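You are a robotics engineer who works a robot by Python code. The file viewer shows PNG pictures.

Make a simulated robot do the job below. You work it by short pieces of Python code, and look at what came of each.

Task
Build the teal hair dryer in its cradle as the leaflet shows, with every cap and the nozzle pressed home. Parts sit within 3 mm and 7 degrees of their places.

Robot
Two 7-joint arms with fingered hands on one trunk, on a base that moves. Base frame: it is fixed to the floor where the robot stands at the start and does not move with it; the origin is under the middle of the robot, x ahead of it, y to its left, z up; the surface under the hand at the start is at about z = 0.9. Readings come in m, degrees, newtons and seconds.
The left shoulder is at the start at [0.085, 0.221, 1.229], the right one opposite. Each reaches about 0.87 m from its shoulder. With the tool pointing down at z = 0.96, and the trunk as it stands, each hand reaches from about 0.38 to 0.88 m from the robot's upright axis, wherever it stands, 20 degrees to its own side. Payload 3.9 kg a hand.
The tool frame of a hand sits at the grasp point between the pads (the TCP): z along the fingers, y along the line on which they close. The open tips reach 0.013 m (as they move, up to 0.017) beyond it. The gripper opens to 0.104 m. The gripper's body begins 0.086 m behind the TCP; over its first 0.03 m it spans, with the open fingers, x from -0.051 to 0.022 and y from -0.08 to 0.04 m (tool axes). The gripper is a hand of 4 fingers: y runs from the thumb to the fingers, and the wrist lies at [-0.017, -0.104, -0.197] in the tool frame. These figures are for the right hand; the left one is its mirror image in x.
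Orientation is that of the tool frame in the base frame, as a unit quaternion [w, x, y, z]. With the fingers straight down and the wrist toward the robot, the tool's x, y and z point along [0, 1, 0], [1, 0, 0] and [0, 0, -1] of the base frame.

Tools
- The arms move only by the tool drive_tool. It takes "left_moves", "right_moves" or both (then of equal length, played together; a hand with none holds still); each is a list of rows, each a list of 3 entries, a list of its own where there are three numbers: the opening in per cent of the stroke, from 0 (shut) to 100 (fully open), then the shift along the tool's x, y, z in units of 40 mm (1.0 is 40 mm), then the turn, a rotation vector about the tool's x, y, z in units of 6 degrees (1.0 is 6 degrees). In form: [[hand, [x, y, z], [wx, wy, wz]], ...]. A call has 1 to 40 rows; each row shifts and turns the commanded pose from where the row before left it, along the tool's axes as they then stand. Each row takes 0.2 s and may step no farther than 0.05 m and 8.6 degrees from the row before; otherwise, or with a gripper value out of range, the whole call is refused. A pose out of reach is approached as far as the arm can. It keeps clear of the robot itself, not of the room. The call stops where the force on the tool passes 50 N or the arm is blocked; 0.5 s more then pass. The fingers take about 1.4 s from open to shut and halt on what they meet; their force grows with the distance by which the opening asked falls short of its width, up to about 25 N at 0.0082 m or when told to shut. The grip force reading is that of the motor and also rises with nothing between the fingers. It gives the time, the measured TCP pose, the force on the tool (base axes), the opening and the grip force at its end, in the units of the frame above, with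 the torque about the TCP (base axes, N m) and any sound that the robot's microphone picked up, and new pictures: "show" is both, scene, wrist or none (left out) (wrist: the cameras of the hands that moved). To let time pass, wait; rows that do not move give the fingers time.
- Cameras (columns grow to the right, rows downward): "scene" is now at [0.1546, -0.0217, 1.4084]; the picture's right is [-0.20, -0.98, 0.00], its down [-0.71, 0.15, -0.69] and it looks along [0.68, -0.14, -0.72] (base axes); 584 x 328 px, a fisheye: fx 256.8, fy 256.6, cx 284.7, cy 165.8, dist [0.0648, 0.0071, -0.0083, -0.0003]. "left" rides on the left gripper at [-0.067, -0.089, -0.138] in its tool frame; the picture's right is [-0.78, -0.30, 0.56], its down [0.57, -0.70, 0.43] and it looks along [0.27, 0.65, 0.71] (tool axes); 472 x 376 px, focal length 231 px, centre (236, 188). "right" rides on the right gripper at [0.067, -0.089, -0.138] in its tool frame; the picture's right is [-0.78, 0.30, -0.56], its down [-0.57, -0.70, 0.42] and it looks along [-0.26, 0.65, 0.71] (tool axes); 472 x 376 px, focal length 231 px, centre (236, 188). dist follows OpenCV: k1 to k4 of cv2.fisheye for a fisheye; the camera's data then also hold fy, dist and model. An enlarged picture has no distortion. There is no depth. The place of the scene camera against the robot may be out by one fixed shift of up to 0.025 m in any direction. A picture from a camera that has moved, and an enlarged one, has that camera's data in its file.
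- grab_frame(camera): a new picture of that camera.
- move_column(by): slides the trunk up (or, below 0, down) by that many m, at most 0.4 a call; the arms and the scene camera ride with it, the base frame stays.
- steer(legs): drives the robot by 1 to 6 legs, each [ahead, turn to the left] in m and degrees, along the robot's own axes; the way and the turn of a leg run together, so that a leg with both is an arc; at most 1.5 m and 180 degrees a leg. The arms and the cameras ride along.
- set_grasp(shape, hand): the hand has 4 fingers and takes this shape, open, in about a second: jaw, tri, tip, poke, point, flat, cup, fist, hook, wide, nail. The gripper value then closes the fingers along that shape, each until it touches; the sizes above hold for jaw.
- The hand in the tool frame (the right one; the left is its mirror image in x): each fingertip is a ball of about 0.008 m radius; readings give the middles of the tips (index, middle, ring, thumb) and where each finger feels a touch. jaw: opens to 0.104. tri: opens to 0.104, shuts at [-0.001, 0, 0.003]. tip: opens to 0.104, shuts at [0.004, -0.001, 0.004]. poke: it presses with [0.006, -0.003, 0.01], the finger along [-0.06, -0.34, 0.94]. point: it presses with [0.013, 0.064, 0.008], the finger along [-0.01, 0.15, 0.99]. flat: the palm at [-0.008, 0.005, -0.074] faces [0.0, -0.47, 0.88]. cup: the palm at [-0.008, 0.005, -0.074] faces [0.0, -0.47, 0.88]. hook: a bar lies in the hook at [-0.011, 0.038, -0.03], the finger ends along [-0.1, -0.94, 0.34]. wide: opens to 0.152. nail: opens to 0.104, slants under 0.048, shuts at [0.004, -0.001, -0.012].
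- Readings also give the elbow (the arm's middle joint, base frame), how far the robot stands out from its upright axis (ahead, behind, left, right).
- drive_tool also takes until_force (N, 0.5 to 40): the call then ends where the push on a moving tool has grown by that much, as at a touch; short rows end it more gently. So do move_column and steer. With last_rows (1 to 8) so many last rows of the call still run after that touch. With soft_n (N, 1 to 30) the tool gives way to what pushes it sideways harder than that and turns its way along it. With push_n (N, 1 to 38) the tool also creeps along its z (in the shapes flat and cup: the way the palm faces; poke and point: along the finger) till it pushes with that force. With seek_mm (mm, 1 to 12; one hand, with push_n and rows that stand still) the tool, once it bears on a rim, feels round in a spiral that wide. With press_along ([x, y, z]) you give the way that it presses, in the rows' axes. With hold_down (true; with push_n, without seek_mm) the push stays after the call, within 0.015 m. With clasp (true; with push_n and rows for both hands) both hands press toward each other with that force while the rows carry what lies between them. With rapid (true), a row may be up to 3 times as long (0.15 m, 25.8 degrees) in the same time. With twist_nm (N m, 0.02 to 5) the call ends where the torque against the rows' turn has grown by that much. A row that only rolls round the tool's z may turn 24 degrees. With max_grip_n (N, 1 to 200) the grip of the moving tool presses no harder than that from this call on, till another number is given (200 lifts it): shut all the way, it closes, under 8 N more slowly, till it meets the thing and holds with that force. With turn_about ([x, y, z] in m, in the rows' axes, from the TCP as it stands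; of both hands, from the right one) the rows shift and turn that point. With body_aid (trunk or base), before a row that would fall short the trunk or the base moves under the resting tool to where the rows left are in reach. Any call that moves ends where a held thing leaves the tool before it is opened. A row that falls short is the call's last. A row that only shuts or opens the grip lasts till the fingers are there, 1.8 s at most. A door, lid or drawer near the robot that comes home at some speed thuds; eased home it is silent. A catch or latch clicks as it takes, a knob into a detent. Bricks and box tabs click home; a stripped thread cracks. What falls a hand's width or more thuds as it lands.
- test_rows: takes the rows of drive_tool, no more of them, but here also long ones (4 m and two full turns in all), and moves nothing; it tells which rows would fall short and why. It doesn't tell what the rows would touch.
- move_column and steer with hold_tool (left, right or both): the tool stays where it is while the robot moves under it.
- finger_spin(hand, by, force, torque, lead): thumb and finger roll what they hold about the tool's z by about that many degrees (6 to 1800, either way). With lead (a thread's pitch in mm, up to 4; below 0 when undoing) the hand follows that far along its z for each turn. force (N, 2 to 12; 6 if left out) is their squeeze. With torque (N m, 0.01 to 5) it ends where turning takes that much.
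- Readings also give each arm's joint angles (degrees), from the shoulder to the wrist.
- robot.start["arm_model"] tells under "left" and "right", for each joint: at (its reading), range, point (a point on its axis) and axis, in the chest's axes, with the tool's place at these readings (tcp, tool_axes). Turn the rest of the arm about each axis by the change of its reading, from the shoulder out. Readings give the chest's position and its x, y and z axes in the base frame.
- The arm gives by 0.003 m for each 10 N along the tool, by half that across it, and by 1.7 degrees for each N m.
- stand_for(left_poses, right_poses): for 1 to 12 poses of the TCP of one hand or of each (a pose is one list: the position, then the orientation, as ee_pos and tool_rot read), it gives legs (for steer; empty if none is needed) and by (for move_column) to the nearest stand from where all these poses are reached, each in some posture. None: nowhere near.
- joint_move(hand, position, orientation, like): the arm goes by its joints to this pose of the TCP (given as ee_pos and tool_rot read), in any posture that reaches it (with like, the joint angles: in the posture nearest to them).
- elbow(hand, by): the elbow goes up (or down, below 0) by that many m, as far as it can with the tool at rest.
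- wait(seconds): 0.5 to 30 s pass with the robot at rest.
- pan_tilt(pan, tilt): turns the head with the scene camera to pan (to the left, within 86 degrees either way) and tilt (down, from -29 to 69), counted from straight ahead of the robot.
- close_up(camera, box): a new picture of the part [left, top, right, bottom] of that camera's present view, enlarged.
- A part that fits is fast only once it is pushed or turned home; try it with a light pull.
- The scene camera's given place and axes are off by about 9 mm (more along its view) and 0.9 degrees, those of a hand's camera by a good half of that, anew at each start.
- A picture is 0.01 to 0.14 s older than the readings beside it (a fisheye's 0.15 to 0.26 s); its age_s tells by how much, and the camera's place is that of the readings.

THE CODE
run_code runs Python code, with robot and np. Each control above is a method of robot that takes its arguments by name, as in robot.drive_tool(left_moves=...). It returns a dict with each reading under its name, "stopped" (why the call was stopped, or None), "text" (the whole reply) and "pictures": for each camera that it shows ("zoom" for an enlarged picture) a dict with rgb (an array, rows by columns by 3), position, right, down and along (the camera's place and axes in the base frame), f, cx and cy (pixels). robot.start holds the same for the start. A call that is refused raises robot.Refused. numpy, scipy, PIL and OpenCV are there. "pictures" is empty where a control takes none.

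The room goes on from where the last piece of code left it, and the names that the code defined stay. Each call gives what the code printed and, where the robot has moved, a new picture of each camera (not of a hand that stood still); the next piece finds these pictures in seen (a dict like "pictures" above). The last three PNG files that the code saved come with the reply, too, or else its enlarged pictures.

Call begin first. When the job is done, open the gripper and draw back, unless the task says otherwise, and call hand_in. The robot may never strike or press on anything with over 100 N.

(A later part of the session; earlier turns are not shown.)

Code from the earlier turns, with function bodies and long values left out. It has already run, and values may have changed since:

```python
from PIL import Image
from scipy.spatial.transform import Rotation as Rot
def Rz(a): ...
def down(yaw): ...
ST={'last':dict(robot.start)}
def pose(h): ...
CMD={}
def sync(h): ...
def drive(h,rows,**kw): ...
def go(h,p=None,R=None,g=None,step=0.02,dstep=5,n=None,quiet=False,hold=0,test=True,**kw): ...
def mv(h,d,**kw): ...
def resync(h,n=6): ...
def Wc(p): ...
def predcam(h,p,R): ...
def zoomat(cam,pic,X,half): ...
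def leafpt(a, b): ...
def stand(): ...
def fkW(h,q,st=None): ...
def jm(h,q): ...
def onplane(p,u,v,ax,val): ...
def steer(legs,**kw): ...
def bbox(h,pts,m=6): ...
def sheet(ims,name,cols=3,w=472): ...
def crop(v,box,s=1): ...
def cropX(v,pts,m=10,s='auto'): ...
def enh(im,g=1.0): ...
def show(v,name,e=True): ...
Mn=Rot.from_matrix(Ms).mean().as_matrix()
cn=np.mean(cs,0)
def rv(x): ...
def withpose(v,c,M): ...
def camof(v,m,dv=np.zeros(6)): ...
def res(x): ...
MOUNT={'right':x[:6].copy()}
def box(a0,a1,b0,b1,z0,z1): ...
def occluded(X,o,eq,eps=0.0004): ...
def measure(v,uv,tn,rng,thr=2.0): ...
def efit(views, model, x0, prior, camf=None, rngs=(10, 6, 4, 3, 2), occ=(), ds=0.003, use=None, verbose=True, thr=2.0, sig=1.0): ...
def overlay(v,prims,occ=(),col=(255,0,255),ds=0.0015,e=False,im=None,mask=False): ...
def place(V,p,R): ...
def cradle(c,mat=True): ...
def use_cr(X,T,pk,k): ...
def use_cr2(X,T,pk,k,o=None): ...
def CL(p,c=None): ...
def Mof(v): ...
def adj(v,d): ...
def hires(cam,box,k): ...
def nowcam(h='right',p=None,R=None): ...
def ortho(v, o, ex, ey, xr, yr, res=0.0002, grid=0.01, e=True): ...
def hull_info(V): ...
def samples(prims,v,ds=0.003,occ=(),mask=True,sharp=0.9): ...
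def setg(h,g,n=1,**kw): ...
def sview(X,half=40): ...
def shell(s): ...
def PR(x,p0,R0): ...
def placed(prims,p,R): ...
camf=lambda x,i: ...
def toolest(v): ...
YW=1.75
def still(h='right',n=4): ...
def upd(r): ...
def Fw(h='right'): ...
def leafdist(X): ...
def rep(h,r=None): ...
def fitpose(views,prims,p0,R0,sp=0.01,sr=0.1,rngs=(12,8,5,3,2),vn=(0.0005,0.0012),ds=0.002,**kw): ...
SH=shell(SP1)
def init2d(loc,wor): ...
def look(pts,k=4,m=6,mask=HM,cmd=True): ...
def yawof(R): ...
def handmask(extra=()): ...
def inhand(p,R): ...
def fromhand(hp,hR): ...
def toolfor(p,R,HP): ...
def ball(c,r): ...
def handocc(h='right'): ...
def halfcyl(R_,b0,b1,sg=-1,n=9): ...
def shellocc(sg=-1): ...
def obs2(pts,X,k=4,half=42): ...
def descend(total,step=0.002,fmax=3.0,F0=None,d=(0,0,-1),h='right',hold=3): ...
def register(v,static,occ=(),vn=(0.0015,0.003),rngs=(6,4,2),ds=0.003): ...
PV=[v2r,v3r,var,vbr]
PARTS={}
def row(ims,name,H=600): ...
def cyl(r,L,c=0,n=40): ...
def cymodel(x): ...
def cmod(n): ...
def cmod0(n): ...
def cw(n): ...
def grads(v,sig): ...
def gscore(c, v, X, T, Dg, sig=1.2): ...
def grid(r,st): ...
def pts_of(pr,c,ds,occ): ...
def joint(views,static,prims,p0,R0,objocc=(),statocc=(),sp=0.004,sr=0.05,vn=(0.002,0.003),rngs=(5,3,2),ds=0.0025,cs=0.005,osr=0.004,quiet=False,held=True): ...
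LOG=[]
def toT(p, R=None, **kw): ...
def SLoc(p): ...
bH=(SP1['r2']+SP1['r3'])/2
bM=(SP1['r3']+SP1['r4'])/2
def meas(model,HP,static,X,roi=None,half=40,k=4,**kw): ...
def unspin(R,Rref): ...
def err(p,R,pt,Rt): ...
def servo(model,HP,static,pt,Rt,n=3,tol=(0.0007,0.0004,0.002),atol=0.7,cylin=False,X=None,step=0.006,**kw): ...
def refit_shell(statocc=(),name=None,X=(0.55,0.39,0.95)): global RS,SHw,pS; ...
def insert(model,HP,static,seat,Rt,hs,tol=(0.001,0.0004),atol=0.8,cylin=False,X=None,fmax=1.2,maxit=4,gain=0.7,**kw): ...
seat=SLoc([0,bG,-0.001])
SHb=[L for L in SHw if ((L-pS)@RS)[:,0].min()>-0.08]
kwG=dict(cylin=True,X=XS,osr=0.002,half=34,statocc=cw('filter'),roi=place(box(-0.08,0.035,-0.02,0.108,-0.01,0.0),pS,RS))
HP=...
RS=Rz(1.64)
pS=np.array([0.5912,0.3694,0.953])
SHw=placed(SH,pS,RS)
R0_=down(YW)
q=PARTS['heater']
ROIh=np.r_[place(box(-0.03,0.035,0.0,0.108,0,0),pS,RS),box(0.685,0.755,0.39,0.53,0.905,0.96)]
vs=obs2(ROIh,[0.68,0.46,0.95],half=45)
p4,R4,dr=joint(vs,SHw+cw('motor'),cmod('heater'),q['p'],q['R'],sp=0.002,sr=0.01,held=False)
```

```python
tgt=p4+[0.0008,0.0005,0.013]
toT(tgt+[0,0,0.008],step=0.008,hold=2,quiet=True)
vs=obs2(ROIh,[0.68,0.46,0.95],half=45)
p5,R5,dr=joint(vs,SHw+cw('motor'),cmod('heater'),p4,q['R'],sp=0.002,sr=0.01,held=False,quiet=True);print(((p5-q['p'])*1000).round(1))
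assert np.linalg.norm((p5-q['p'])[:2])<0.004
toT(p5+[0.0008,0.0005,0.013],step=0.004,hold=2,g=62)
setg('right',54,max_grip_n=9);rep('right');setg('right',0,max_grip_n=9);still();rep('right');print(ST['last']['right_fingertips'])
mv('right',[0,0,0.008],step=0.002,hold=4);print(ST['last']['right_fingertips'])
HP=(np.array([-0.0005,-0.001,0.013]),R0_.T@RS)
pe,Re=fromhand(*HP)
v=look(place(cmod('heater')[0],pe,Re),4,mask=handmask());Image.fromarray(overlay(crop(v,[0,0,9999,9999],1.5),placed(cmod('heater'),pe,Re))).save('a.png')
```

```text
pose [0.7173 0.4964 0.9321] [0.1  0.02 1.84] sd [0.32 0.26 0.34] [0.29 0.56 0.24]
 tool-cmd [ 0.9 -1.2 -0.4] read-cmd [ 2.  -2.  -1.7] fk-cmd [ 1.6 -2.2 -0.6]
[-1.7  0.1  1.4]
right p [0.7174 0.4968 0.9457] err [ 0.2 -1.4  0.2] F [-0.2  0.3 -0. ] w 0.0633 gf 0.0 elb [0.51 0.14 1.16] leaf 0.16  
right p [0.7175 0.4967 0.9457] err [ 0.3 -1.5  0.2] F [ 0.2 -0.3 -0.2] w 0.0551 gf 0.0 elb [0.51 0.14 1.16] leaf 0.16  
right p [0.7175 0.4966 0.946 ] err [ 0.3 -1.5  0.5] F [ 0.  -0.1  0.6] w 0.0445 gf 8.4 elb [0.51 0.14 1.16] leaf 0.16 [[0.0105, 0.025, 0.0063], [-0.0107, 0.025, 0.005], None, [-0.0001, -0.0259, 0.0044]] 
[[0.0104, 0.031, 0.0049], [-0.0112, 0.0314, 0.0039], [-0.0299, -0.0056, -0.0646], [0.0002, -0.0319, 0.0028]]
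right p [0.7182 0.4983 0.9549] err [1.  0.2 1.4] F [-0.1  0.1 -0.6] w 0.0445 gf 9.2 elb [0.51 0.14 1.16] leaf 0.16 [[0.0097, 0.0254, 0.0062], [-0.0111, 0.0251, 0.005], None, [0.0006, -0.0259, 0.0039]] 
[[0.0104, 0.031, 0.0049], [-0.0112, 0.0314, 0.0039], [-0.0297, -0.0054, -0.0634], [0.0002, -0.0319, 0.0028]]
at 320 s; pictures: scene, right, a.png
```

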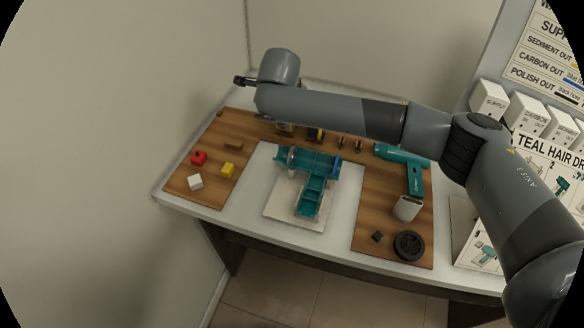

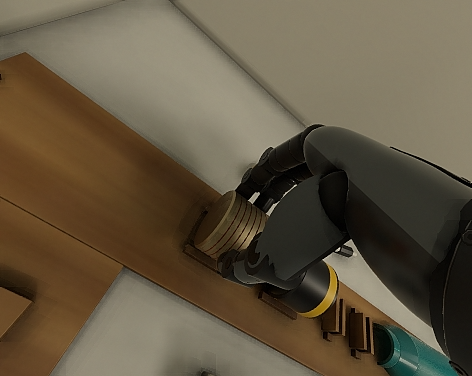

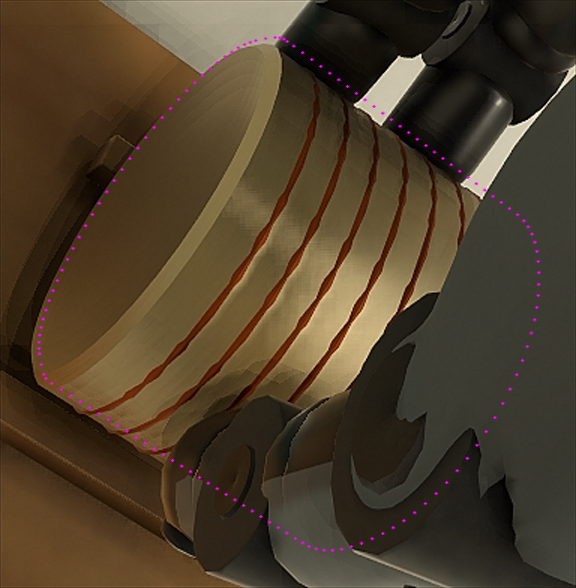

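```python
mv('right',[0,0,0.085],step=0.012,quiet=True)
seat=SLoc([0,bH,-0.001]);XS=seat+[-0.02,0.0,0.01]
pt,Rt=toolfor(seat+[0,0,0.07],RS,HP)
go('right',pt,R0_,step=0.012,hold=2)
ROI=place(box(-0.06,0.035,-0.03,0.108,-0.01,0.0),pS,RS)
DO=cw('filter')+cw('grille')
p4,R4,dr=meas(cmod('heater'),HP,SHw,XS,statocc=DO,half=42);dr('a.png')
```

```text
right p [0.5917 0.4122 1.0342] err [ 0.7 -0.8 -0.8] F [-0.1 -0.  -0.4] w 0.0446 gf 9.0 elb [0.51 0.04 1.19] leaf 0.13 [[0.0102, 0.0249, 0.0047], [-0.0115, 0.0252, 0.0053], None, [0.0006, -0.0255, 0.004]] 
[('0s', 226, 227, 0.26), ('0o', 105, 108, 0.1), ('1s', 360, 371, 0.26), ('1o', 43, 130, 0.85)] cam [[1.6, -1.7, -1.5, 0.0, 0.0, 0.0], [1.2, 0.1, 0.2, -0.1, 0.1, -0.0]]
 pose [0.5914 0.411  1.0181] [0.02 0.9  1.65] sd [0.25 0.13 0.31] [0.32 2.02 0.23]
 tool-cmd [ 1.5 -1.7 -1.6] read-cmd [ 0.7 -0.8 -0.8] fk-cmd [ 1.8 -1.2 -0.7]
at 325 s; pictures: scene, right, a.png
```

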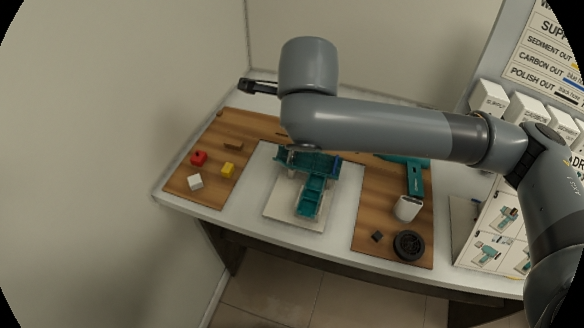

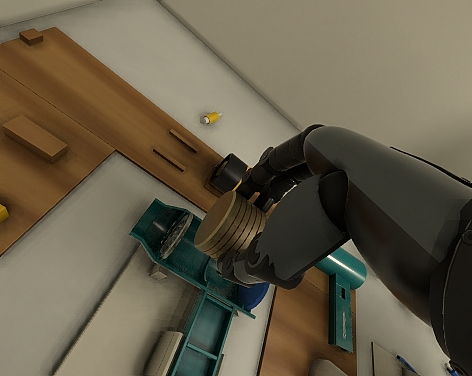

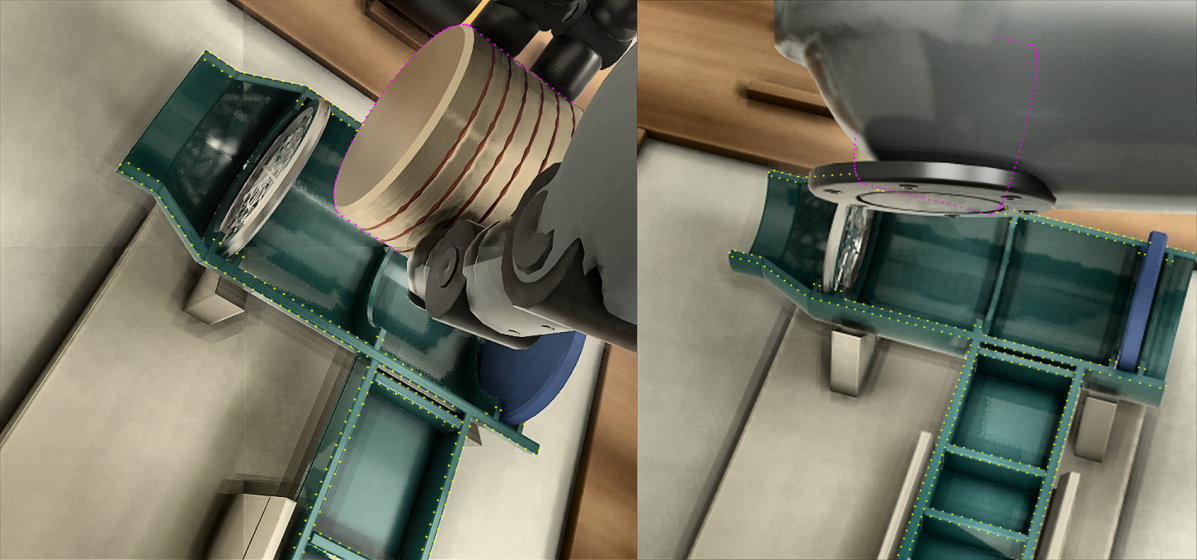

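```python
SIL=set()
v=ST['vv'][0];HO=handocc()[:-1]
x0=np.array([0,0,0,0,0,0,0.0018]);sg=np.array([0.002]*3+[0.03,1e-4,0.03,0.001])
x,sd=efit([v],lambda x,i:placed([cyl(0.027,0.045,x[6],60)],*PR(x,p4,unspin(R4,RS))),x0,lambda x:(x-x0)/sg,rngs=(4,3,2),occ=HO,ds=0.0015);print(x*1000,sd*1000)
PARTS['heater']['c']=x[6]
def cmod(n): q=PARTS[n];return [cyl(q['r'],q['L'],q['c'],60)]
USE_SCENE=False
def obs2(pts,X,k=4,half=42): return [look(pts,k,mask=None)]+([sview(X,half)] if USE_SCENE else [])
p4,R4=PR(x,p4,unspin(R4,RS));HP=inhand(p4,R4)
kwH=dict(cylin=True,X=XS,osr=0.0015,statocc=DO,roi=place(box(-0.075,0.035,-0.02,0.108,-0.01,0.0),pS,RS),sr=0.02)
HP,dr,hit=insert(cmod('heater'),HP,SHw,seat+[0,-0.001,0],RS,[0.057,0.05,0.04],tol=(0.0015,0.0008),maxit=2,**kwH);dr('a.png',H=700);rep('right')
```

```text
n [124] med [0.06]
[-0.0098 -0.0172 -0.0096  1.5379 -0.     -0.0889  1.5041] [0.1875 0.0883 0.274  1.8943 0.1    1.9732 0.0511]
h 57.0 e [-0.72 -0.1  56.8 ] a [-0.03  0.   -0.05] F [ 0.2 -0.   0.3]
h 50.0 e [-0.2  -0.85 50.99] a [-0.05 -0.   -0.06] F [-0.1  0.1  0. ]
h 50.0 e [-0.06  0.19 50.23] a [-0.03  0.   -0.06] F [ 0.4  0.2 -0.1]
h 40.0 e [-0.34  1.1  39.67] a [ 0.02 -0.   -0.02] F [ 0.1 -0.1 -0. ]
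h 40.0 e [ 0.07  0.16 40.33] a [ 0.02 -0.   -0.03] F [-0.1  0.3 -0.2]
right p [0.5914 0.4115 1.0085] err [ 0.9 -1.8  0.1] F [-0.2  0.2 -0.8] w 0.0446 gf 9.2 elb [0.51 0.04 1.17] leaf 0.12 [[0.0097, 0.0259, 0.0048], [-0.0113, 0.0246, 0.0056], None, [0.0002, -0.0267, 0.0047]]
at 334 s; pictures: scene, right, a.png
```

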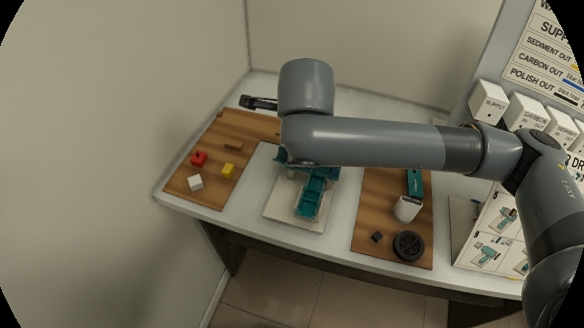

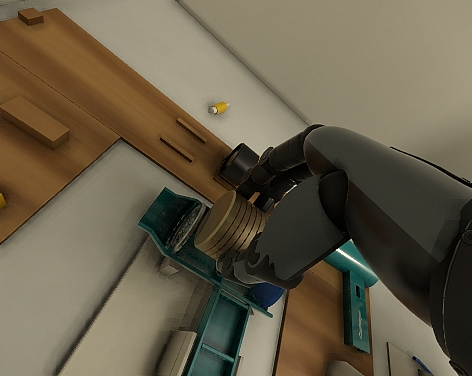

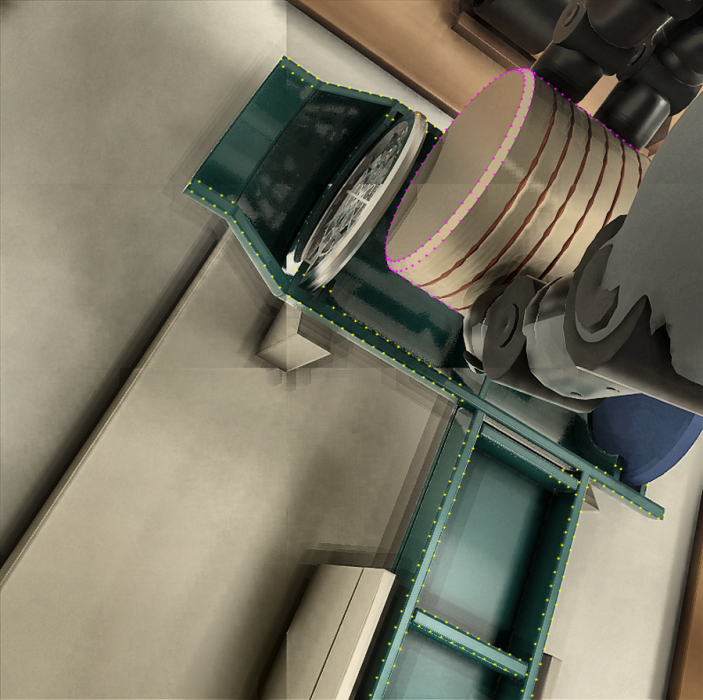

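```python
HP,dr,hit=insert(cmod('heater'),HP,SHw,seat,RS,[0.03,0.022,0.018,0.016,0.014,0.012],tol=(0.001,0.0006),maxit=3,**kwH)
if not hit: HP,dr,hit=insert(cmod('heater'),HP,SHw,seat,RS,[0.009,0.006,0.0035],tol=(0.001,0.0008),maxit=2,gain=0.5,fmax=1.5,**kwH)
dr('a.png',H=600);rep('right')
```

```text
h 30.0 e [-0.98  0.25 29.74] a [ 0.01 -0.   -0.03] F [-0.  -0.4 -0.7]
h 22.0 e [-0.51  0.27 22.36] a [ 0.03  0.   -0.02] F [ 0.  -0.3 -0.3]
h 18.0 e [ 1.01 -0.05 18.75] a [ 0.04  0.   -0.02] F [-0.2 -0.3 -0.4]
h 18.0 e [-0.41 -0.73 18.93] a [-0.09 -0.    0.73] F [ 0.1  0.1 -0.4]
h 18.0 e [ 0.2  -0.48 16.54] a [-1.16  0.   -0.66] F [-0.  -0.3 -0.1]
h 16.0 e [-0.6   0.01 15.77] a [-0.47  0.   -0.13] F [ 0.  -0.5 -0.2]
h 14.0 e [ 0.69 -0.47 14.57] a [-0.09  0.   -0.15] F [ 0.3 -0.3 -0.2]
h 12.0 e [-0.44  0.47 11.69] a [ 0.01 -0.   -0.07] F [-0.  -0.4 -0.2]
h 9.0 e [1.48 0.59 8.77] a [0.98 0.   0.55] F [ 0.2  0.1 -0.4]
h 9.0 e [0.69 0.26 9.67] a [0.6  0.   0.01] F [0.1 0.4 0.1]
h 6.0 e [0.81 0.29 6.26] a [ 0.41 -0.   -0.06] F [ 0.  -0.1  0.1]
h 3.5 e [ 1.36 -0.58  1.81] a [-0.66 -0.    0.18] F [-0.1 -0.1  0.2]
h 3.5 e [-1.88  0.62  4.8 ] a [-0.32 -0.    0.1 ] F [0.2 0.  0.1]
right p [0.5895 0.4124 0.9713] err [ 0.6 -1.8 -0.7] F [ 0.1 -0.1 -0.3] w 0.0457 gf 9.3 elb [0.5  0.04 1.16] leaf 0.12 [[0.0104, 0.0244, 0.0052], [-0.0111, 0.0249, 0.0049], None, [0.0001, -0.0263, 0.0036]]
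at 352 s; pictures: scene, right, a.png
```

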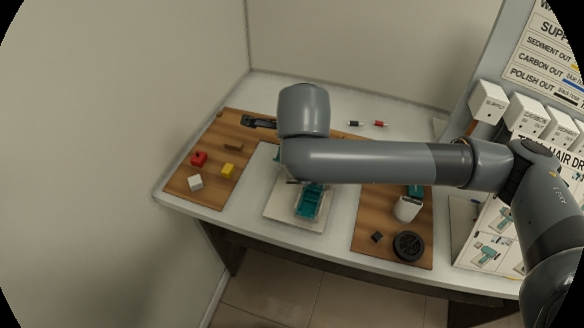

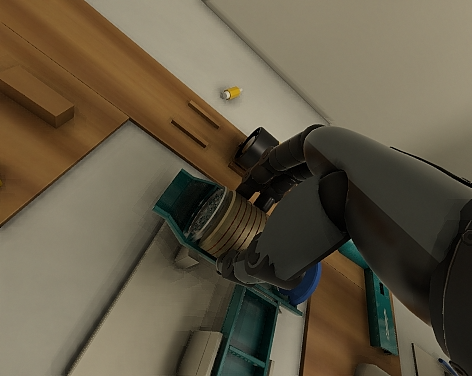

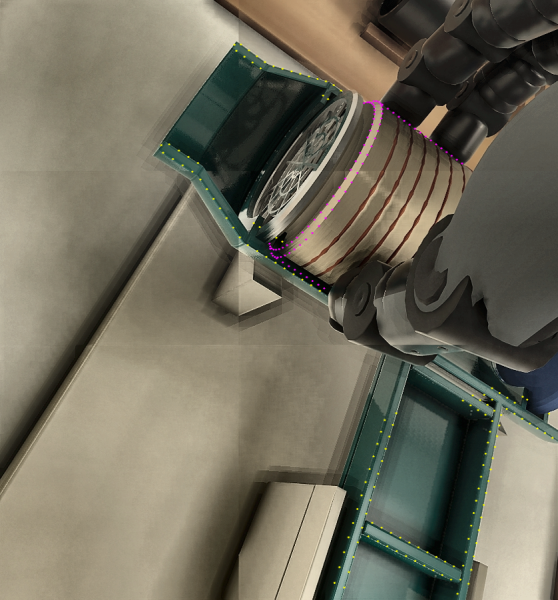

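```python
mv('right',[0.0008,0,0],quiet=True)
descend(0.003,0.001,0.9,hold=5);rep('right')
setg('right',64);still('right',2);rep('right')
mv('right',[0,0,0.03],step=0.006,quiet=True);mv('right',[0,0,0.04],quiet=True,g=74)
PARTS['heater'].update(p=seat.copy(),R=RS.copy())
q=PARTS['motor']
go('right',q['p']+[0,0,0.105],R0_,hold=1,quiet=True)
go('right',q['p']+[0,0,0.06],hold=2)
show(crop(sview(seat+[-0.02,-0.02,0.0],36),[0,0,584,584],1.2),'b.png')
v=look(place(box(-0.035,0.035,-0.03,0.03,-0.03,0.03),q['p'],q['R']),4,mask=handmask())
p4,R4,vv=fitpose([v],cmod('motor'),q['p'],q['R'],sp=0.002,sr=0.01,vn=(1e-5,1e-5),rngs=(8,5,3,2),occ=handocc()[:-1])
Image.fromarray(overlay(crop(v,[0,0,9999,9999],1.5),placed(cmod('motor'),p4,R4),e=True)).save('a.png')
```

```text
1.0 F [-0.3 -0.1 -0.1] err [ 0.5 -1.6  1.5] w 0.045
  2.0 F [-0.  -0.1 -0.2] err [ 0.5  0.3 -0.3] w 0.0453
  3.0 F [-0.4 -0.   0.3] err [ 0.1 -1.1 -0.3] w 0.0453
right p [0.5898 0.4131 0.9687] err [ 0.1 -1.1 -0.3] F [-0.2  0.1 -0.1] w 0.0453 gf 9.0 elb [0.5  0.04 1.16] leaf 0.12 [[0.0105, 0.0252, 0.0046], [-0.0108, 0.025, 0.0047], None, [-0.0005, -0.0258, 0.0044]] 
right p [0.5898 0.4131 0.9689] err [ 0.1 -1.1 -0.1] F [ 0. -0.  0.] w 0.0687 gf 0.1 elb [0.5  0.04 1.16] leaf 0.12  
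right p [0.7215 0.414  0.9906] err [0.  0.3 0. ] F [-0.3  0.1 -0.3] w 0.0784 gf 0.1 elb [0.51 0.06 1.18] leaf 0.13  
n [146] med [0.43]
pose [0.7218 0.4137 0.9328] [-0.73 -0.03  1.41] sd [0.16 0.1  0.3 ] [0.15 0.57 0.15]
at 367 s; pictures: scene, right, b.png, a.png
```

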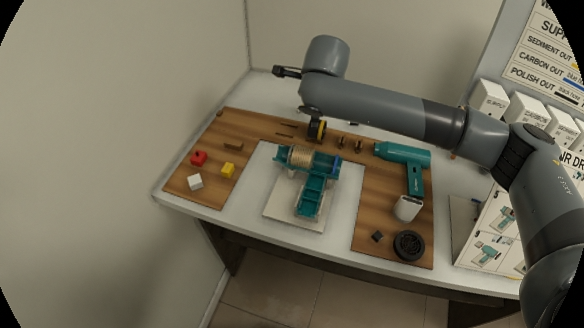

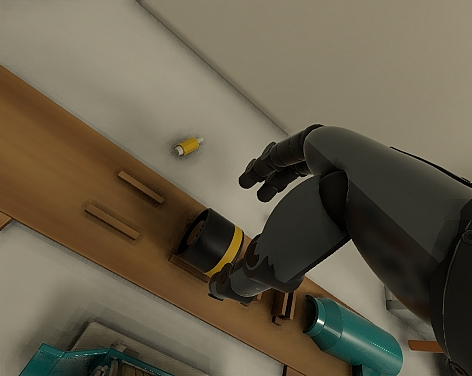

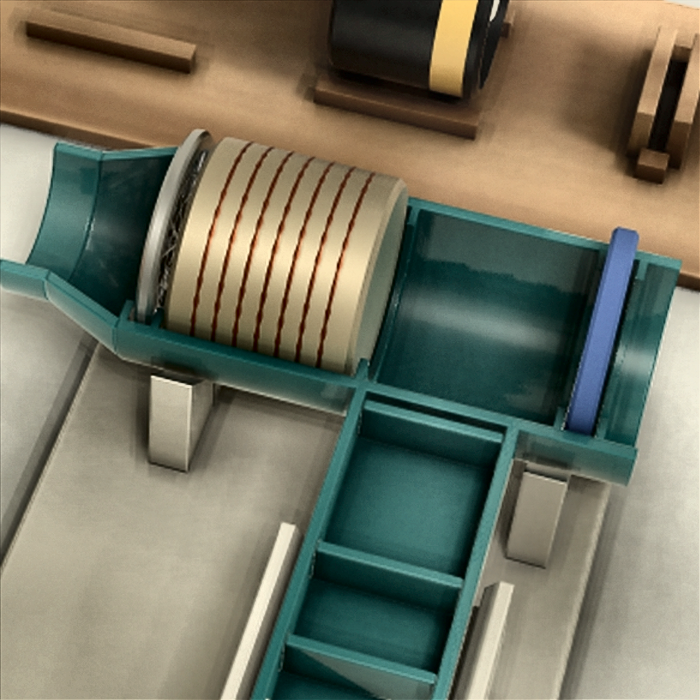

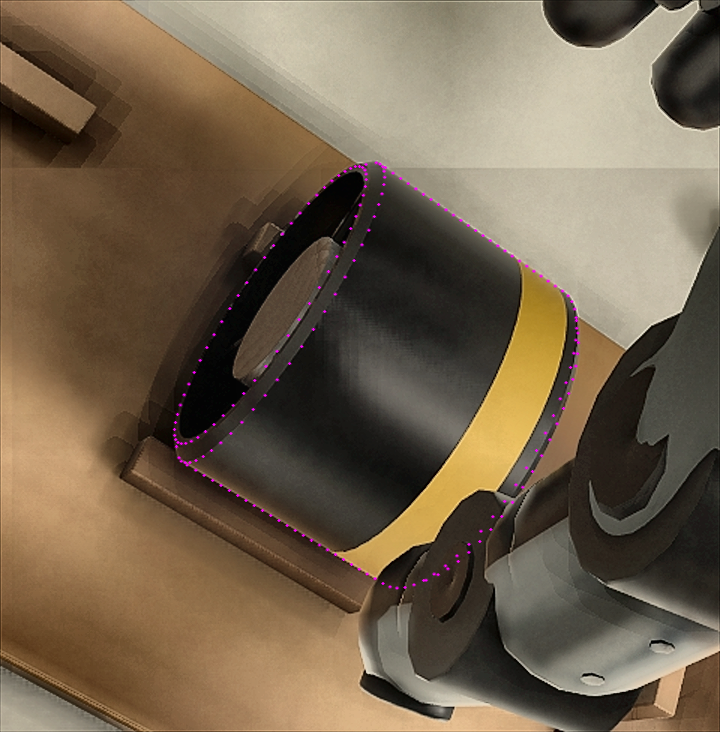

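```python
def motor_model(L,c,b0,b1,n=60):
    def rings(prof): return np.array([[r_*np.cos(t),b,r_*np.sin(t)] for t in np.arange(n)*2*np.pi/n for r_,b in prof])
    return [cyl(0.027,L,c,n),rings([(0.02712,b0),(0.02712,b1)])]
vsM=register(sview([0.68,0.41,0.93],36),placed(SH,pS,RS),occ=cw('heater')+cw('filter')+cw('grille'))
MV=[v,vsM,PV[0],PV[1],PV[2],PV[3]];HO=handocc()[:-1]
# band position from the present view
x0=np.r_[np.zeros(6),0.042,0.0015,-0.0075,-0.0165,np.zeros(6*len(MV))];x0[:3]=[0,-0.0005,0]
sg=np.r_[[0.002]*3,0.005,1e-4,0.005,0.001,0.0003,0.003,0.003,[0.002]*3,[0.002]*3,np.tile([0.0003]*3+[0.0006]*3,len(MV)-1)]
x0[10:13]=q['p']-p4
cf=lambda x,i:adj(MV[i],x[10+6*i:16+6*i])
x,sd=efit(MV,lambda x,i:placed(motor_model(*x[6:10]),*PR(x,q['p'],q['R'])),x0,lambda x:(x-x0)/sg,cf,rngs=(8,5,3,2),ds=0.002,use=lambda X,T,pk,k:(X[:,2]>0.922));print(x[:10]*1000,sd[:10]*1000)
MM=motor_model(*x[6:10]);pM,RM=PR(x,q['p'],q['R']);xm=x.copy()
row([overlay(cropX(cf(x,i),place(MM[0],pM,RM),15),placed(MM,pM,RM),ds=0.003,e=True) for i in(0,2,4)],'a.png',500)
```

```text
reg [ 1.49 -0.06 -0.48  0.08  0.11 -0.2 ]
n [170, 167, 177, 202, 169, 132] med [0.17, 0.27, 0.12, 0.23, 0.15, 0.11]
[ -0.3698  -1.1748   0.5462   2.8628   0.0002   0.3451  42.0313   1.6121  -7.8974 -17.0033] [0.3143 0.2709 0.3455 1.8928 0.1    1.4964 0.0932 0.0537 0.0551 0.0606]
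at 367 s; pictures: a.png
```

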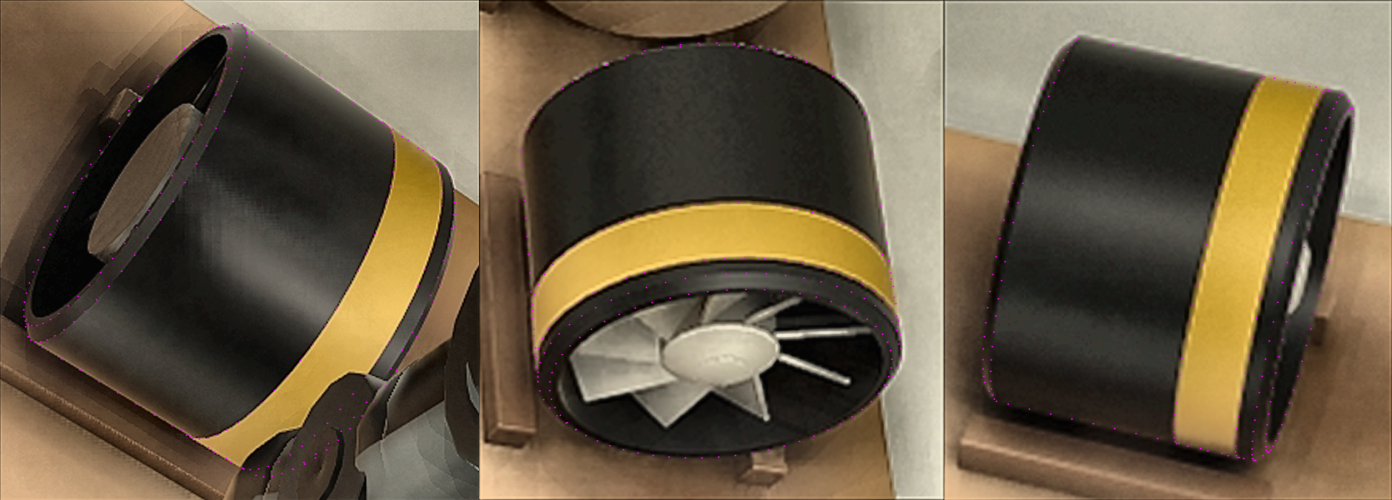

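```python
PARTS['motor'].update(p=pM,R=unspin(RM,RS),L=0.042,c=0.0016)
def handfit(model,pe,Re,k=4,sp=0.002,sr=0.01,osr=0.004,name=None,occ=(),pad=8):
    A=place(np.concatenate(model),pe,Re);v=look(A,k,m=pad,mask=None);HO=handocc()[:-1]+list(occ)
    if np.max(osr)>0:
        X,T=pts_of(placed(model,pe,Re),v,0.002,HO);Dg=grid(osr,0.0005);sc=gscore(v,v,X,T,Dg)/len(X)-0.02*(Dg**2).sum(1)/0.004**2;pe=pe+Dg[sc.argmax()]
    p,R,vv=fitpose([v],model,pe,Re,sp=sp,sr=sr,vn=(1e-5,1e-5),rngs=(5,3,2),occ=HO,ds=0.0015);ST['hv']=v
    if name: Image.fromarray(overlay(crop(v,[0,0,9999,9999],560/v['rgb'].shape[0]),placed(model,p,R),HO,e=True)).save(name)
    return p,R
pc=pM-xm[10:13]
go('right',pc+[0.0008,0.0005,0.022],step=0.008,hold=2,quiet=True)
p5,R5=handfit(MM,pc,RM)
assert np.linalg.norm((p5-pc)[:2])<0.004
go('right',p5+[0.0008,0.0005,0.013],step=0.004,hold=2,g=62)
setg('right',54,max_grip_n=10);setg('right',0,max_grip_n=10);still();rep('right')
mv('right',[0,0,0.008],step=0.002,hold=4)
p5,R5=handfit(MM,p5+[0,0,0.008],RM,name='a.png',sr=0.03);HP=inhand(p5,unspin(R5,RS));print(HP[0])
```

```text
n [153] med [0.3]
pose [0.7226 0.4132 0.9325] [-0.42 -0.01  1.64] sd [0.14 0.09 0.21] [0.13 0.57 0.12]
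right p [0.7245 0.4116 0.9451] err [ 1.1 -2.1 -0.4] F [-0.1 -0.   0.2] w 0.0629 gf 0.2 elb [0.51 0.06 1.16] leaf 0.12  
right p [0.7241 0.4117 0.9452] err [ 0.7 -2.  -0.3] F [-0.3  0.1 -0.2] w 0.046 gf 10.1 elb [0.51 0.06 1.16] leaf 0.12 [[0.0101, 0.0236, 0.004], [-0.0113, 0.0238, 0.0044], None, [-0.0006, -0.0269, 0.0039]] 
right p [0.7229 0.4124 0.9538] err [-0.5 -1.3  0.3] F [-0.1  0.1 -0.8] w 0.046 gf 10.1 elb [0.51 0.06 1.16] leaf 0.12 [[0.0102, 0.0242, 0.0035], [-0.0112, 0.0236, 0.0041], None, [-0.0001, -0.0272, 0.0048]] 
n [133] med [0.41]
pose [0.7208 0.4145 0.9397] [-0.53 -0.14  1.54] sd [0.17 0.09 0.24] [0.14 1.68 0.14]
[ 0.0008 -0.0026  0.0138]
at 375 s; pictures: scene, right, a.png
```

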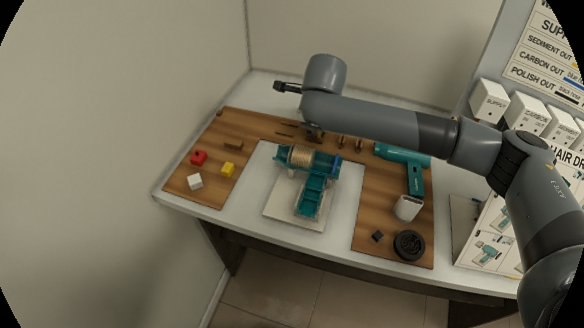

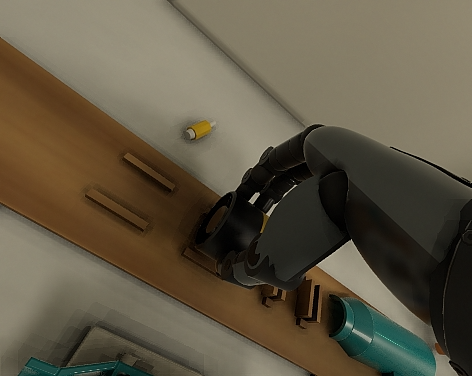

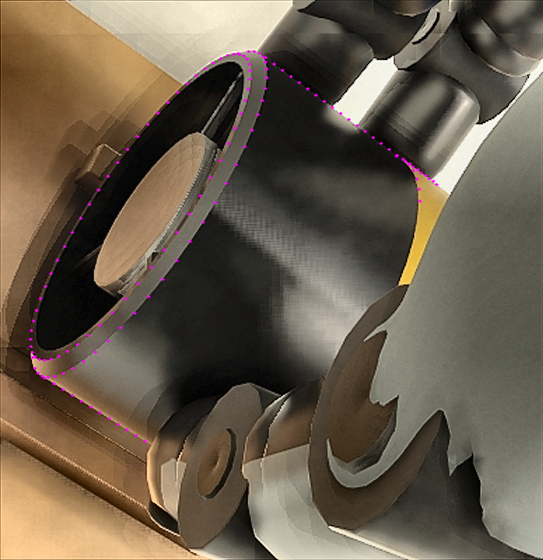

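```python
mv('right',[0,0,0.087],step=0.012,quiet=True)
seat=SLoc([0,bM,-0.001]);XS=seat+[-0.02,0.0,0.01]
go('right',*toolfor(seat+[0,0,0.07],RS,HP),step=0.012,hold=2);print(ST['last']['right_joint angles'])
DO=cw('filter')+cw('grille')+cw('heater')
kwM=dict(cylin=True,X=XS,osr=0.0015,statocc=DO,roi=place(box(-0.075,0.035,-0.02,0.108,-0.01,0.0),pS,RS),sr=0.02,objocc=MM[:1])
HP,dr,hit=insert(MM,HP,SHw+cmod('heater') and SHw,seat,RS,[0.06,0.056],tol=(0.0012,0.0005),maxit=3,**kwM);dr('a.png',H=700);rep('right')
```

```text
right p [0.5965 0.3625 1.0373] err [ 2.6 -2.   1.5] F [-0.5 -0.3 -0.6] w 0.0459 gf 10.4 elb [ 0.49 -0.01  1.19] leaf 0.14 [[0.0093, 0.0239, 0.0034], [-0.0112, 0.0242, 0.0038], None, [-0.0004, -0.0268, 0.0045]] 
[59.0, 64.5, -60.3, 132.3, 45.2, -97.9, 99.1]
h 60.0 e [ 1.94 -2.75 58.94] a [-0.18 -0.   -0.44] F [-0.1  0.  -0.2]
h 60.0 e [-0.12 -1.06 60.24] a [ 0.01 -0.   -0.  ] F [0.  0.2 0. ]
h 60.0 e [-0.34 -0.46 59.73] a [-0.37 -0.    0.86] F [ 0.2  0.3 -0.3]
h 56.0 e [ 3.85 -1.52 51.7 ] a [-0.1  -0.    0.03] F [ 0.1  0.2 -0.3]
h 56.0 e [ 1.14  0.03 54.25] a [-0.08  0.    0.05] F [-0.4  0.  -0.2]
right p [0.5908 0.367  1.0241] err [ 0.6 -1.3 -1.5] F [-0.2 -0.1 -0.8] w 0.0449 gf 10.1 elb [ 0.49 -0.01  1.19] leaf 0.14 [[0.0088, 0.0242, 0.0044], [-0.0108, 0.0247, 0.0044], None, [0.0006, -0.0278, 0.0045]]
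at 388 s; pictures: scene, right, a.png
```

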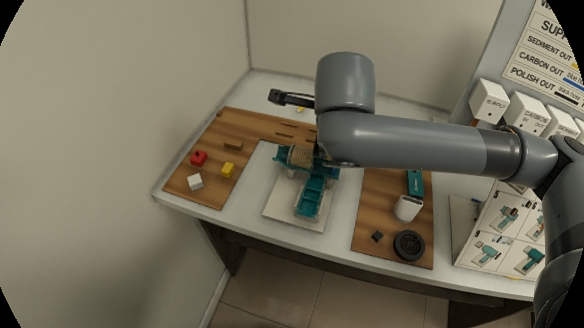

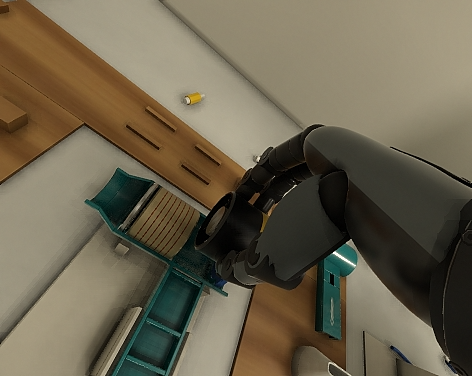

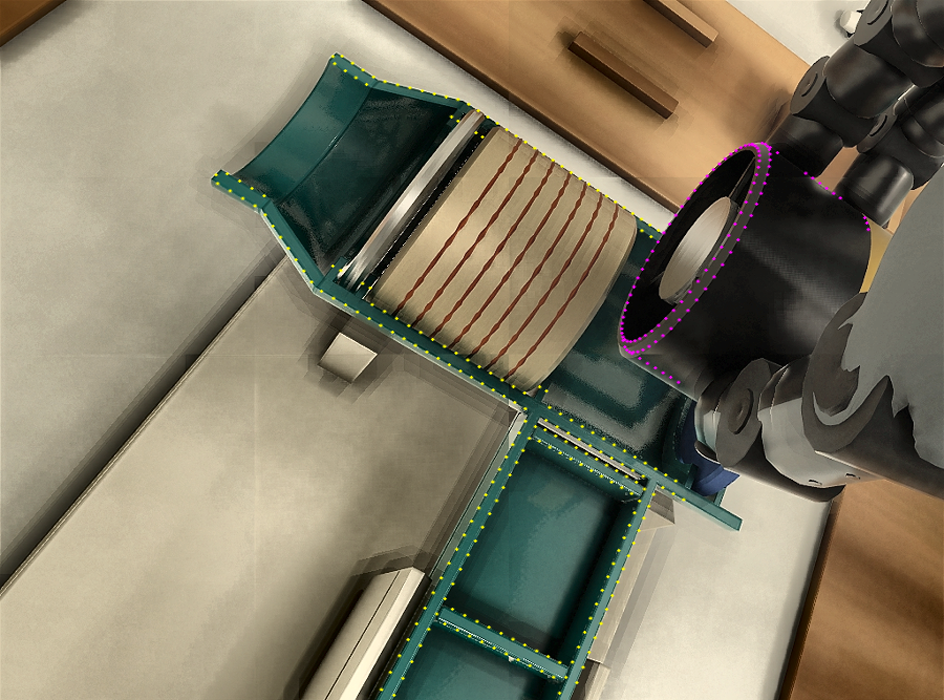

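```python
HT=(np.array([0.0008,-0.0026,0.0138]),R0_.T@unspin(R5,RS))
pe,Re=fromhand(*HT)
p6,R6=handfit(MM,pe,Re,osr=0,sp=0.001,sr=0.02,k=5,name='b.png');HT=inhand(p6,unspin(R6,RS));print(HT[0])
def truetool(static,roi,occ=(),k=4,cs=0.005):
    v=look(roi,k,mask=None);ho=handocc()[:-1]+list(occ)
    X,T=pts_of(static,v,0.004,ho);Dg=grid(cs,0.0005);sc=gscore(v,v,X,T,Dg)/len(X)-0.02*(Dg**2).sum(1)/0.004**2
    x0=np.r_[-Dg[sc.argmax()],0,0,0];sg=np.r_[[0.002]*3,[0.003]*3]
    x,sd=efit([v],lambda x,i:static,x0,lambda x:x/sg,lambda x,i:adj(v,x),rngs=(5,3,2),occ=ho,ds=0.002,verbose=False)
    c=adj(v,x);m=MOUNT['right'];Rt=Mof(c)@(rv(m[3:])@Mn).T;pt=c['position']-Rt@(cn+m[:3]);ST['true']=(pt,Rt);ST['tv']=c
    LOG.append((CMD['right'],pose('right'),ST['last']['right_joint angles'],stand(),(pt,Rt)));return pt,Rt
def insert2(model,HT,static,seat,Rt,hs,roi,occ=(),tol=(0.001,0.0005),atol=0.8,fmax=1.2,maxit=3,gain=0.7,cylin=False,off=None,refit=True):
    F0=still('right',8)
    def cur():
        pe,Re=fromhand(*HT);pt,Rr=truetool(static,np.r_[roi,place(np.concatenate(model),pe,Re)],list(occ)+placed(model[:1],pe,Re));return pt+Rr@HT[0],Rr@HT[1]
    p,R=cur();HP=inhand(p,unspin(R,Rt) if cylin else R)
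    for h in hs:
        for it in range(maxit):
            go('right',*toolfor(seat+[0,0,h],Rt,HP),step=0.004,dstep=2,hold=4,quiet=True);F=Fw()-F0
            p,R=cur()
            if cylin: R=unspin(R,Rt)
            e=Rt.T@(p-seat);a=np.degrees(Rot.from_matrix(Rt.T@R).as_rotvec())
            print('h %.1f'%(h*1000),'e',(e*1000).round(2),'a',a.round(2),'F',F.round(1));ST['obj']=(p,R)
            if np.linalg.norm(F)>fmax and F[2]>0.6*fmax: print('CONTACT');return True
            N=inhand(p,R);HP=(HP[0]+gain*(N[0]-HP[0]),HP[1]@rv(gain*Rot.from_matrix(HP[1].T@N[1]).as_rotvec()))
            if (abs(e[:2])<tol).all() and abs(a).max()<atol: break
    return False
def drawtv(model,static,occ,name,H=650):
    c=crop(ST['tv'],[0,0,9999,9999],H/ST['tv']['rgb'].shape[0]);ho=handocc()[:-1]+list(occ);o=placed(model,*ST['obj'])
    im=overlay(c,static,ho+o[:1],col=(255,255,0),ds=0.003,e=True);Image.fromarray(overlay(c,o,ho,im=im,ds=0.002)).save(name)
roiM=place(box(-0.075,0.035,-0.02,0.108,-0.01,0.0),pS,RS)
hit=insert2(MM,HT,SHw,seat,RS,[0.056,0.045,0.032,0.022,0.018],roiM,DO);drawtv(MM,SHw,DO,'a.png');rep('right')
```

```text
n [136] med [0.31]
pose [0.5873 0.3692 1.0113] [-0.15 -0.04  1.63] sd [0.14 0.07 0.2 ] [0.11 1.12 0.11]
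[ 0.0007 -0.0028  0.0143]
h 56.0 e [ 0.13  0.13 56.74] a [ 0.11  0.01 -0.2 ] F [-0.2 -0.1  0. ]
h 45.0 e [-0.72 -0.13 43.68] a [ 0.12  0.06 -0.2 ] F [-0.2  0.1  0.2]
h 32.0 e [-0.09 -0.21 32.25] a [ 0.05 -0.16 -0.14] F [-0.   0.3  0.4]
h 22.0 e [-0.03  0.5  22.92] a [-0.04  0.12  0.19] F [-0.2  0.1  0.2]
h 22.0 e [-0.21 -0.3  22.36] a [-0.08  0.06  0.15] F [-0.   0.1  0.5]
h 18.0 e [-0.05 -0.08 17.91] a [-0.1   0.05  0.15] F [-0.   0.3  0.2]
right p [0.5941 0.3644 0.9837] err [ 1.  -2.6 -0.9] F [ 0.1  0.2 -0.8] w 0.045 gf 9.8 elb [ 0.49 -0.01  1.17] leaf 0.13 [[0.0092, 0.0235, 0.004], [-0.0115, 0.0235, 0.004], None, [-0.0002, -0.0268, 0.0035]]
at 398 s; pictures: scene, right, b.png, a.png
```

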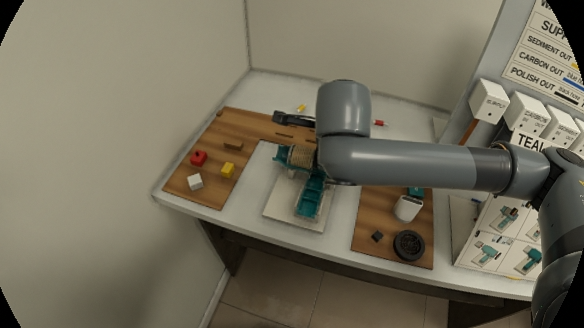

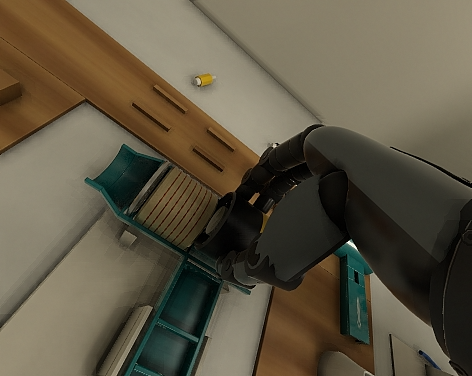

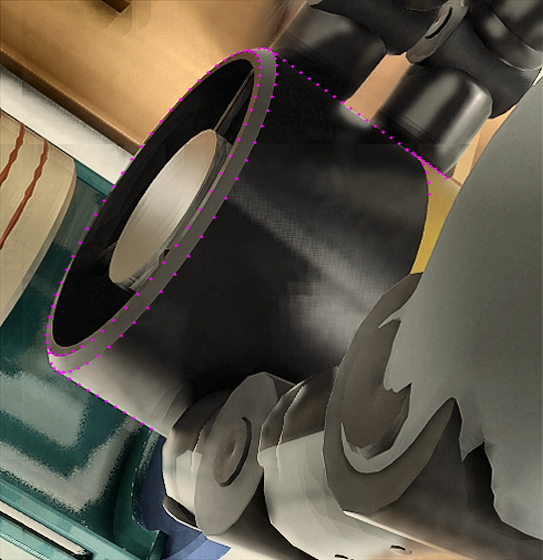

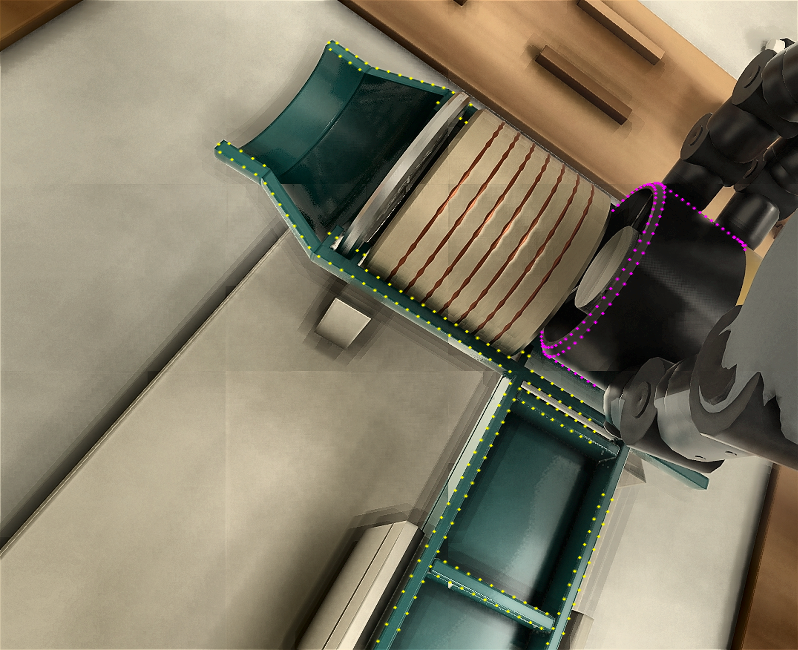

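```python
c=cropX(ST['tv'],place(box(-0.085,-0.02,-0.03,0.04,0,0),pS,RS));Image.fromarray(overlay(c,SHw,handocc()[:-1]+DO,col=(255,255,0),ds=0.002,e=True)).save('a.png')
print(((ST['true'][0]-CMD['right'][0])*1000).round(1),np.degrees(Rot.from_matrix(ST['true'][1]@CMD['right'][1].T).as_rotvec()))
```

```text
[ 1.  -2.5 -0.4] [-0.0866  0.0003 -0.1664]
at 398 s; pictures: a.png
```

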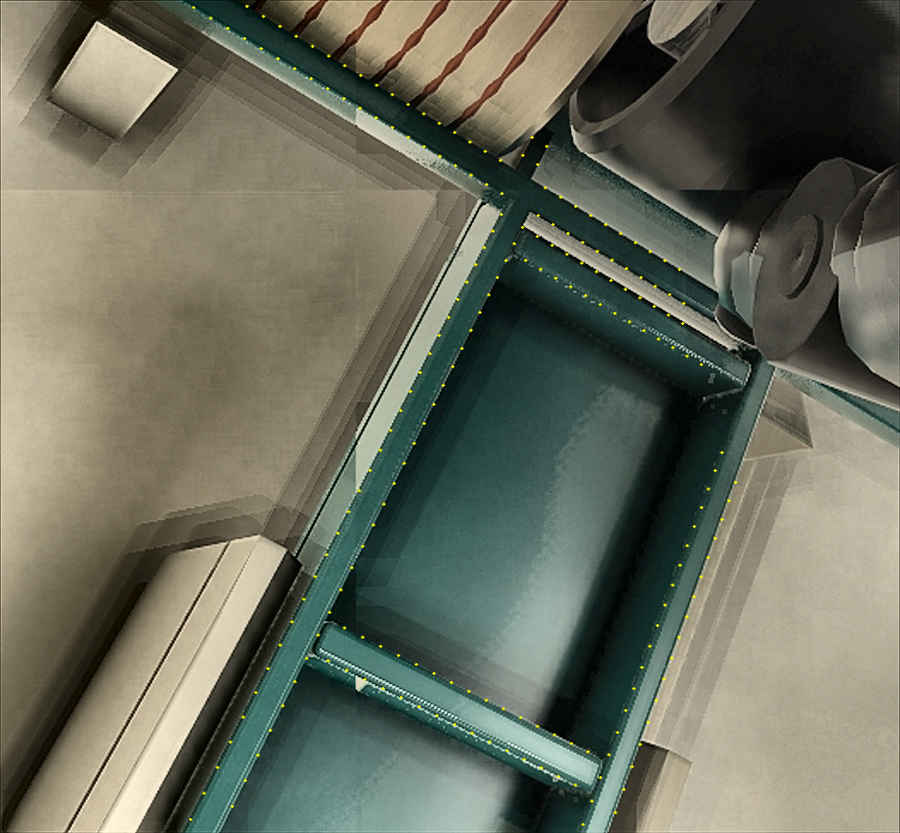

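```python
hit=insert2(MM,HT,SHw,seat,RS,[0.016,0.014,0.012],roiM,DO)
if not hit: hit=insert2(MM,HT,SHw,seat,RS,[0.009,0.006,0.0035,0.002],roiM,DO,tol=(0.001,0.0008),maxit=2,gain=0.5,fmax=1.4)
drawtv(MM,SHw,DO,'a.png',500);rep('right')
```

```text
h 16.0 e [-0.75 -0.39 15.31] a [ 0.04  0.03 -0.25] F [ 0.  -0.1  0.2]
h 14.0 e [ 0.08  0.97 13.86] a [ 0.08 -0.01 -0.2 ] F [ 0.2 -0.2 -0.2]
h 14.0 e [-0.58 -0.47 13.65] a [-0.09  0.02  0.16] F [0.4 0.  0.1]
h 12.0 e [-0.65  0.46 12.19] a [-0.08  0.02  0.17] F [ 0.3 -0.1  0.2]
h 9.0 e [ 0.82 -0.42  9.33] a [ 0.21 -0.23 -0.2 ] F [-0.1  0.2 -0.3]
h 6.0 e [0.27 0.21 6.93] a [ 0.16 -0.16 -0.23] F [-0.2  0.1  0.2]
h 3.5 e [0.43 0.29 4.02] a [-0.03  0.01  0.13] F [ 0.   0.2 -0.3]
h 2.0 e [-0.17 -0.38  2.17] a [-0.02  0.01  0.09] F [-0.1  0.2  1.8]
CONTACT
right p [0.5941 0.3649 0.9687] err [ 0.1 -1.5  0.3] F [-0.1  0.1  1. ] w 0.0449 gf 9.9 elb [ 0.49 -0.01  1.17] leaf 0.13 [[0.0088, 0.0239, 0.0053], [-0.0122, 0.0247, 0.0061], None, [0.0004, -0.0276, 0.0056]]
at 411 s; pictures: scene, right, a.png
```

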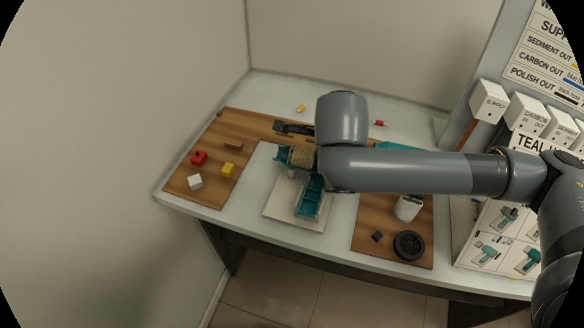

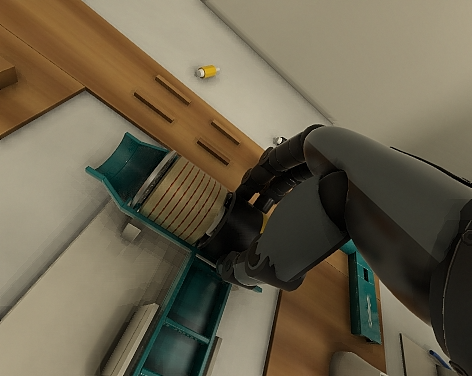

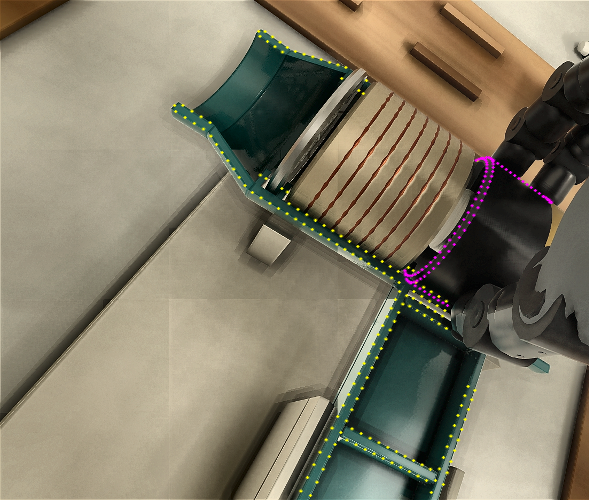

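```python
mv('right',[0,0,0.0008],quiet=True)
setg('right',62);still('right',2);rep('right')
mv('right',[0,0,0.03],step=0.006,quiet=True);mv('right',[0,0,0.05],quiet=True,g=74)
PARTS['motor'].update(p=seat.copy(),R=RS.copy())
BB=box(0.44,0.55,0.56,0.69,0.903,0.935)
go('right',[0.57,0.56,1.03],down(60),g=100,hold=2)
show(crop(sview(seat+[-0.02,0.02,0.0],36),[0,0,584,584],1.2),'b.png')
BV=[look(BB,5,mask=handmask(),cmd=False)]
go('right',[0.56,0.60,1.0],down(100),hold=2);BV.append(look(BB,4,mask=handmask(),cmd=False))
BV.append(sview([0.5,0.62,0.91],33))
row([enh(BV[0]['rgb']),enh(BV[1]['rgb'])],'a.png',650)
```

```text
right p [0.5942 0.365  0.9686] err [ 0.2 -1.4 -0.6] F [-0.  -0.1  0.1] w 0.0645 gf 0.1 elb [ 0.49 -0.01  1.17] leaf 0.13  
right p [0.5709 0.5574 1.0298] err [ 0.9 -2.6 -0.2] F [-0.   0.6  0.1] w 0.0957 gf 0.1 elb [0.52 0.11 1.19] leaf 0.15  
right p [0.5615 0.5979 0.9982] err [ 1.5 -2.1 -1.8] F [-0.4  0.2 -0.3] w 0.0957 gf 0.1 elb [0.51 0.15 1.19] leaf 0.18
at 430 s; pictures: scene, right, b.png, a.png
```

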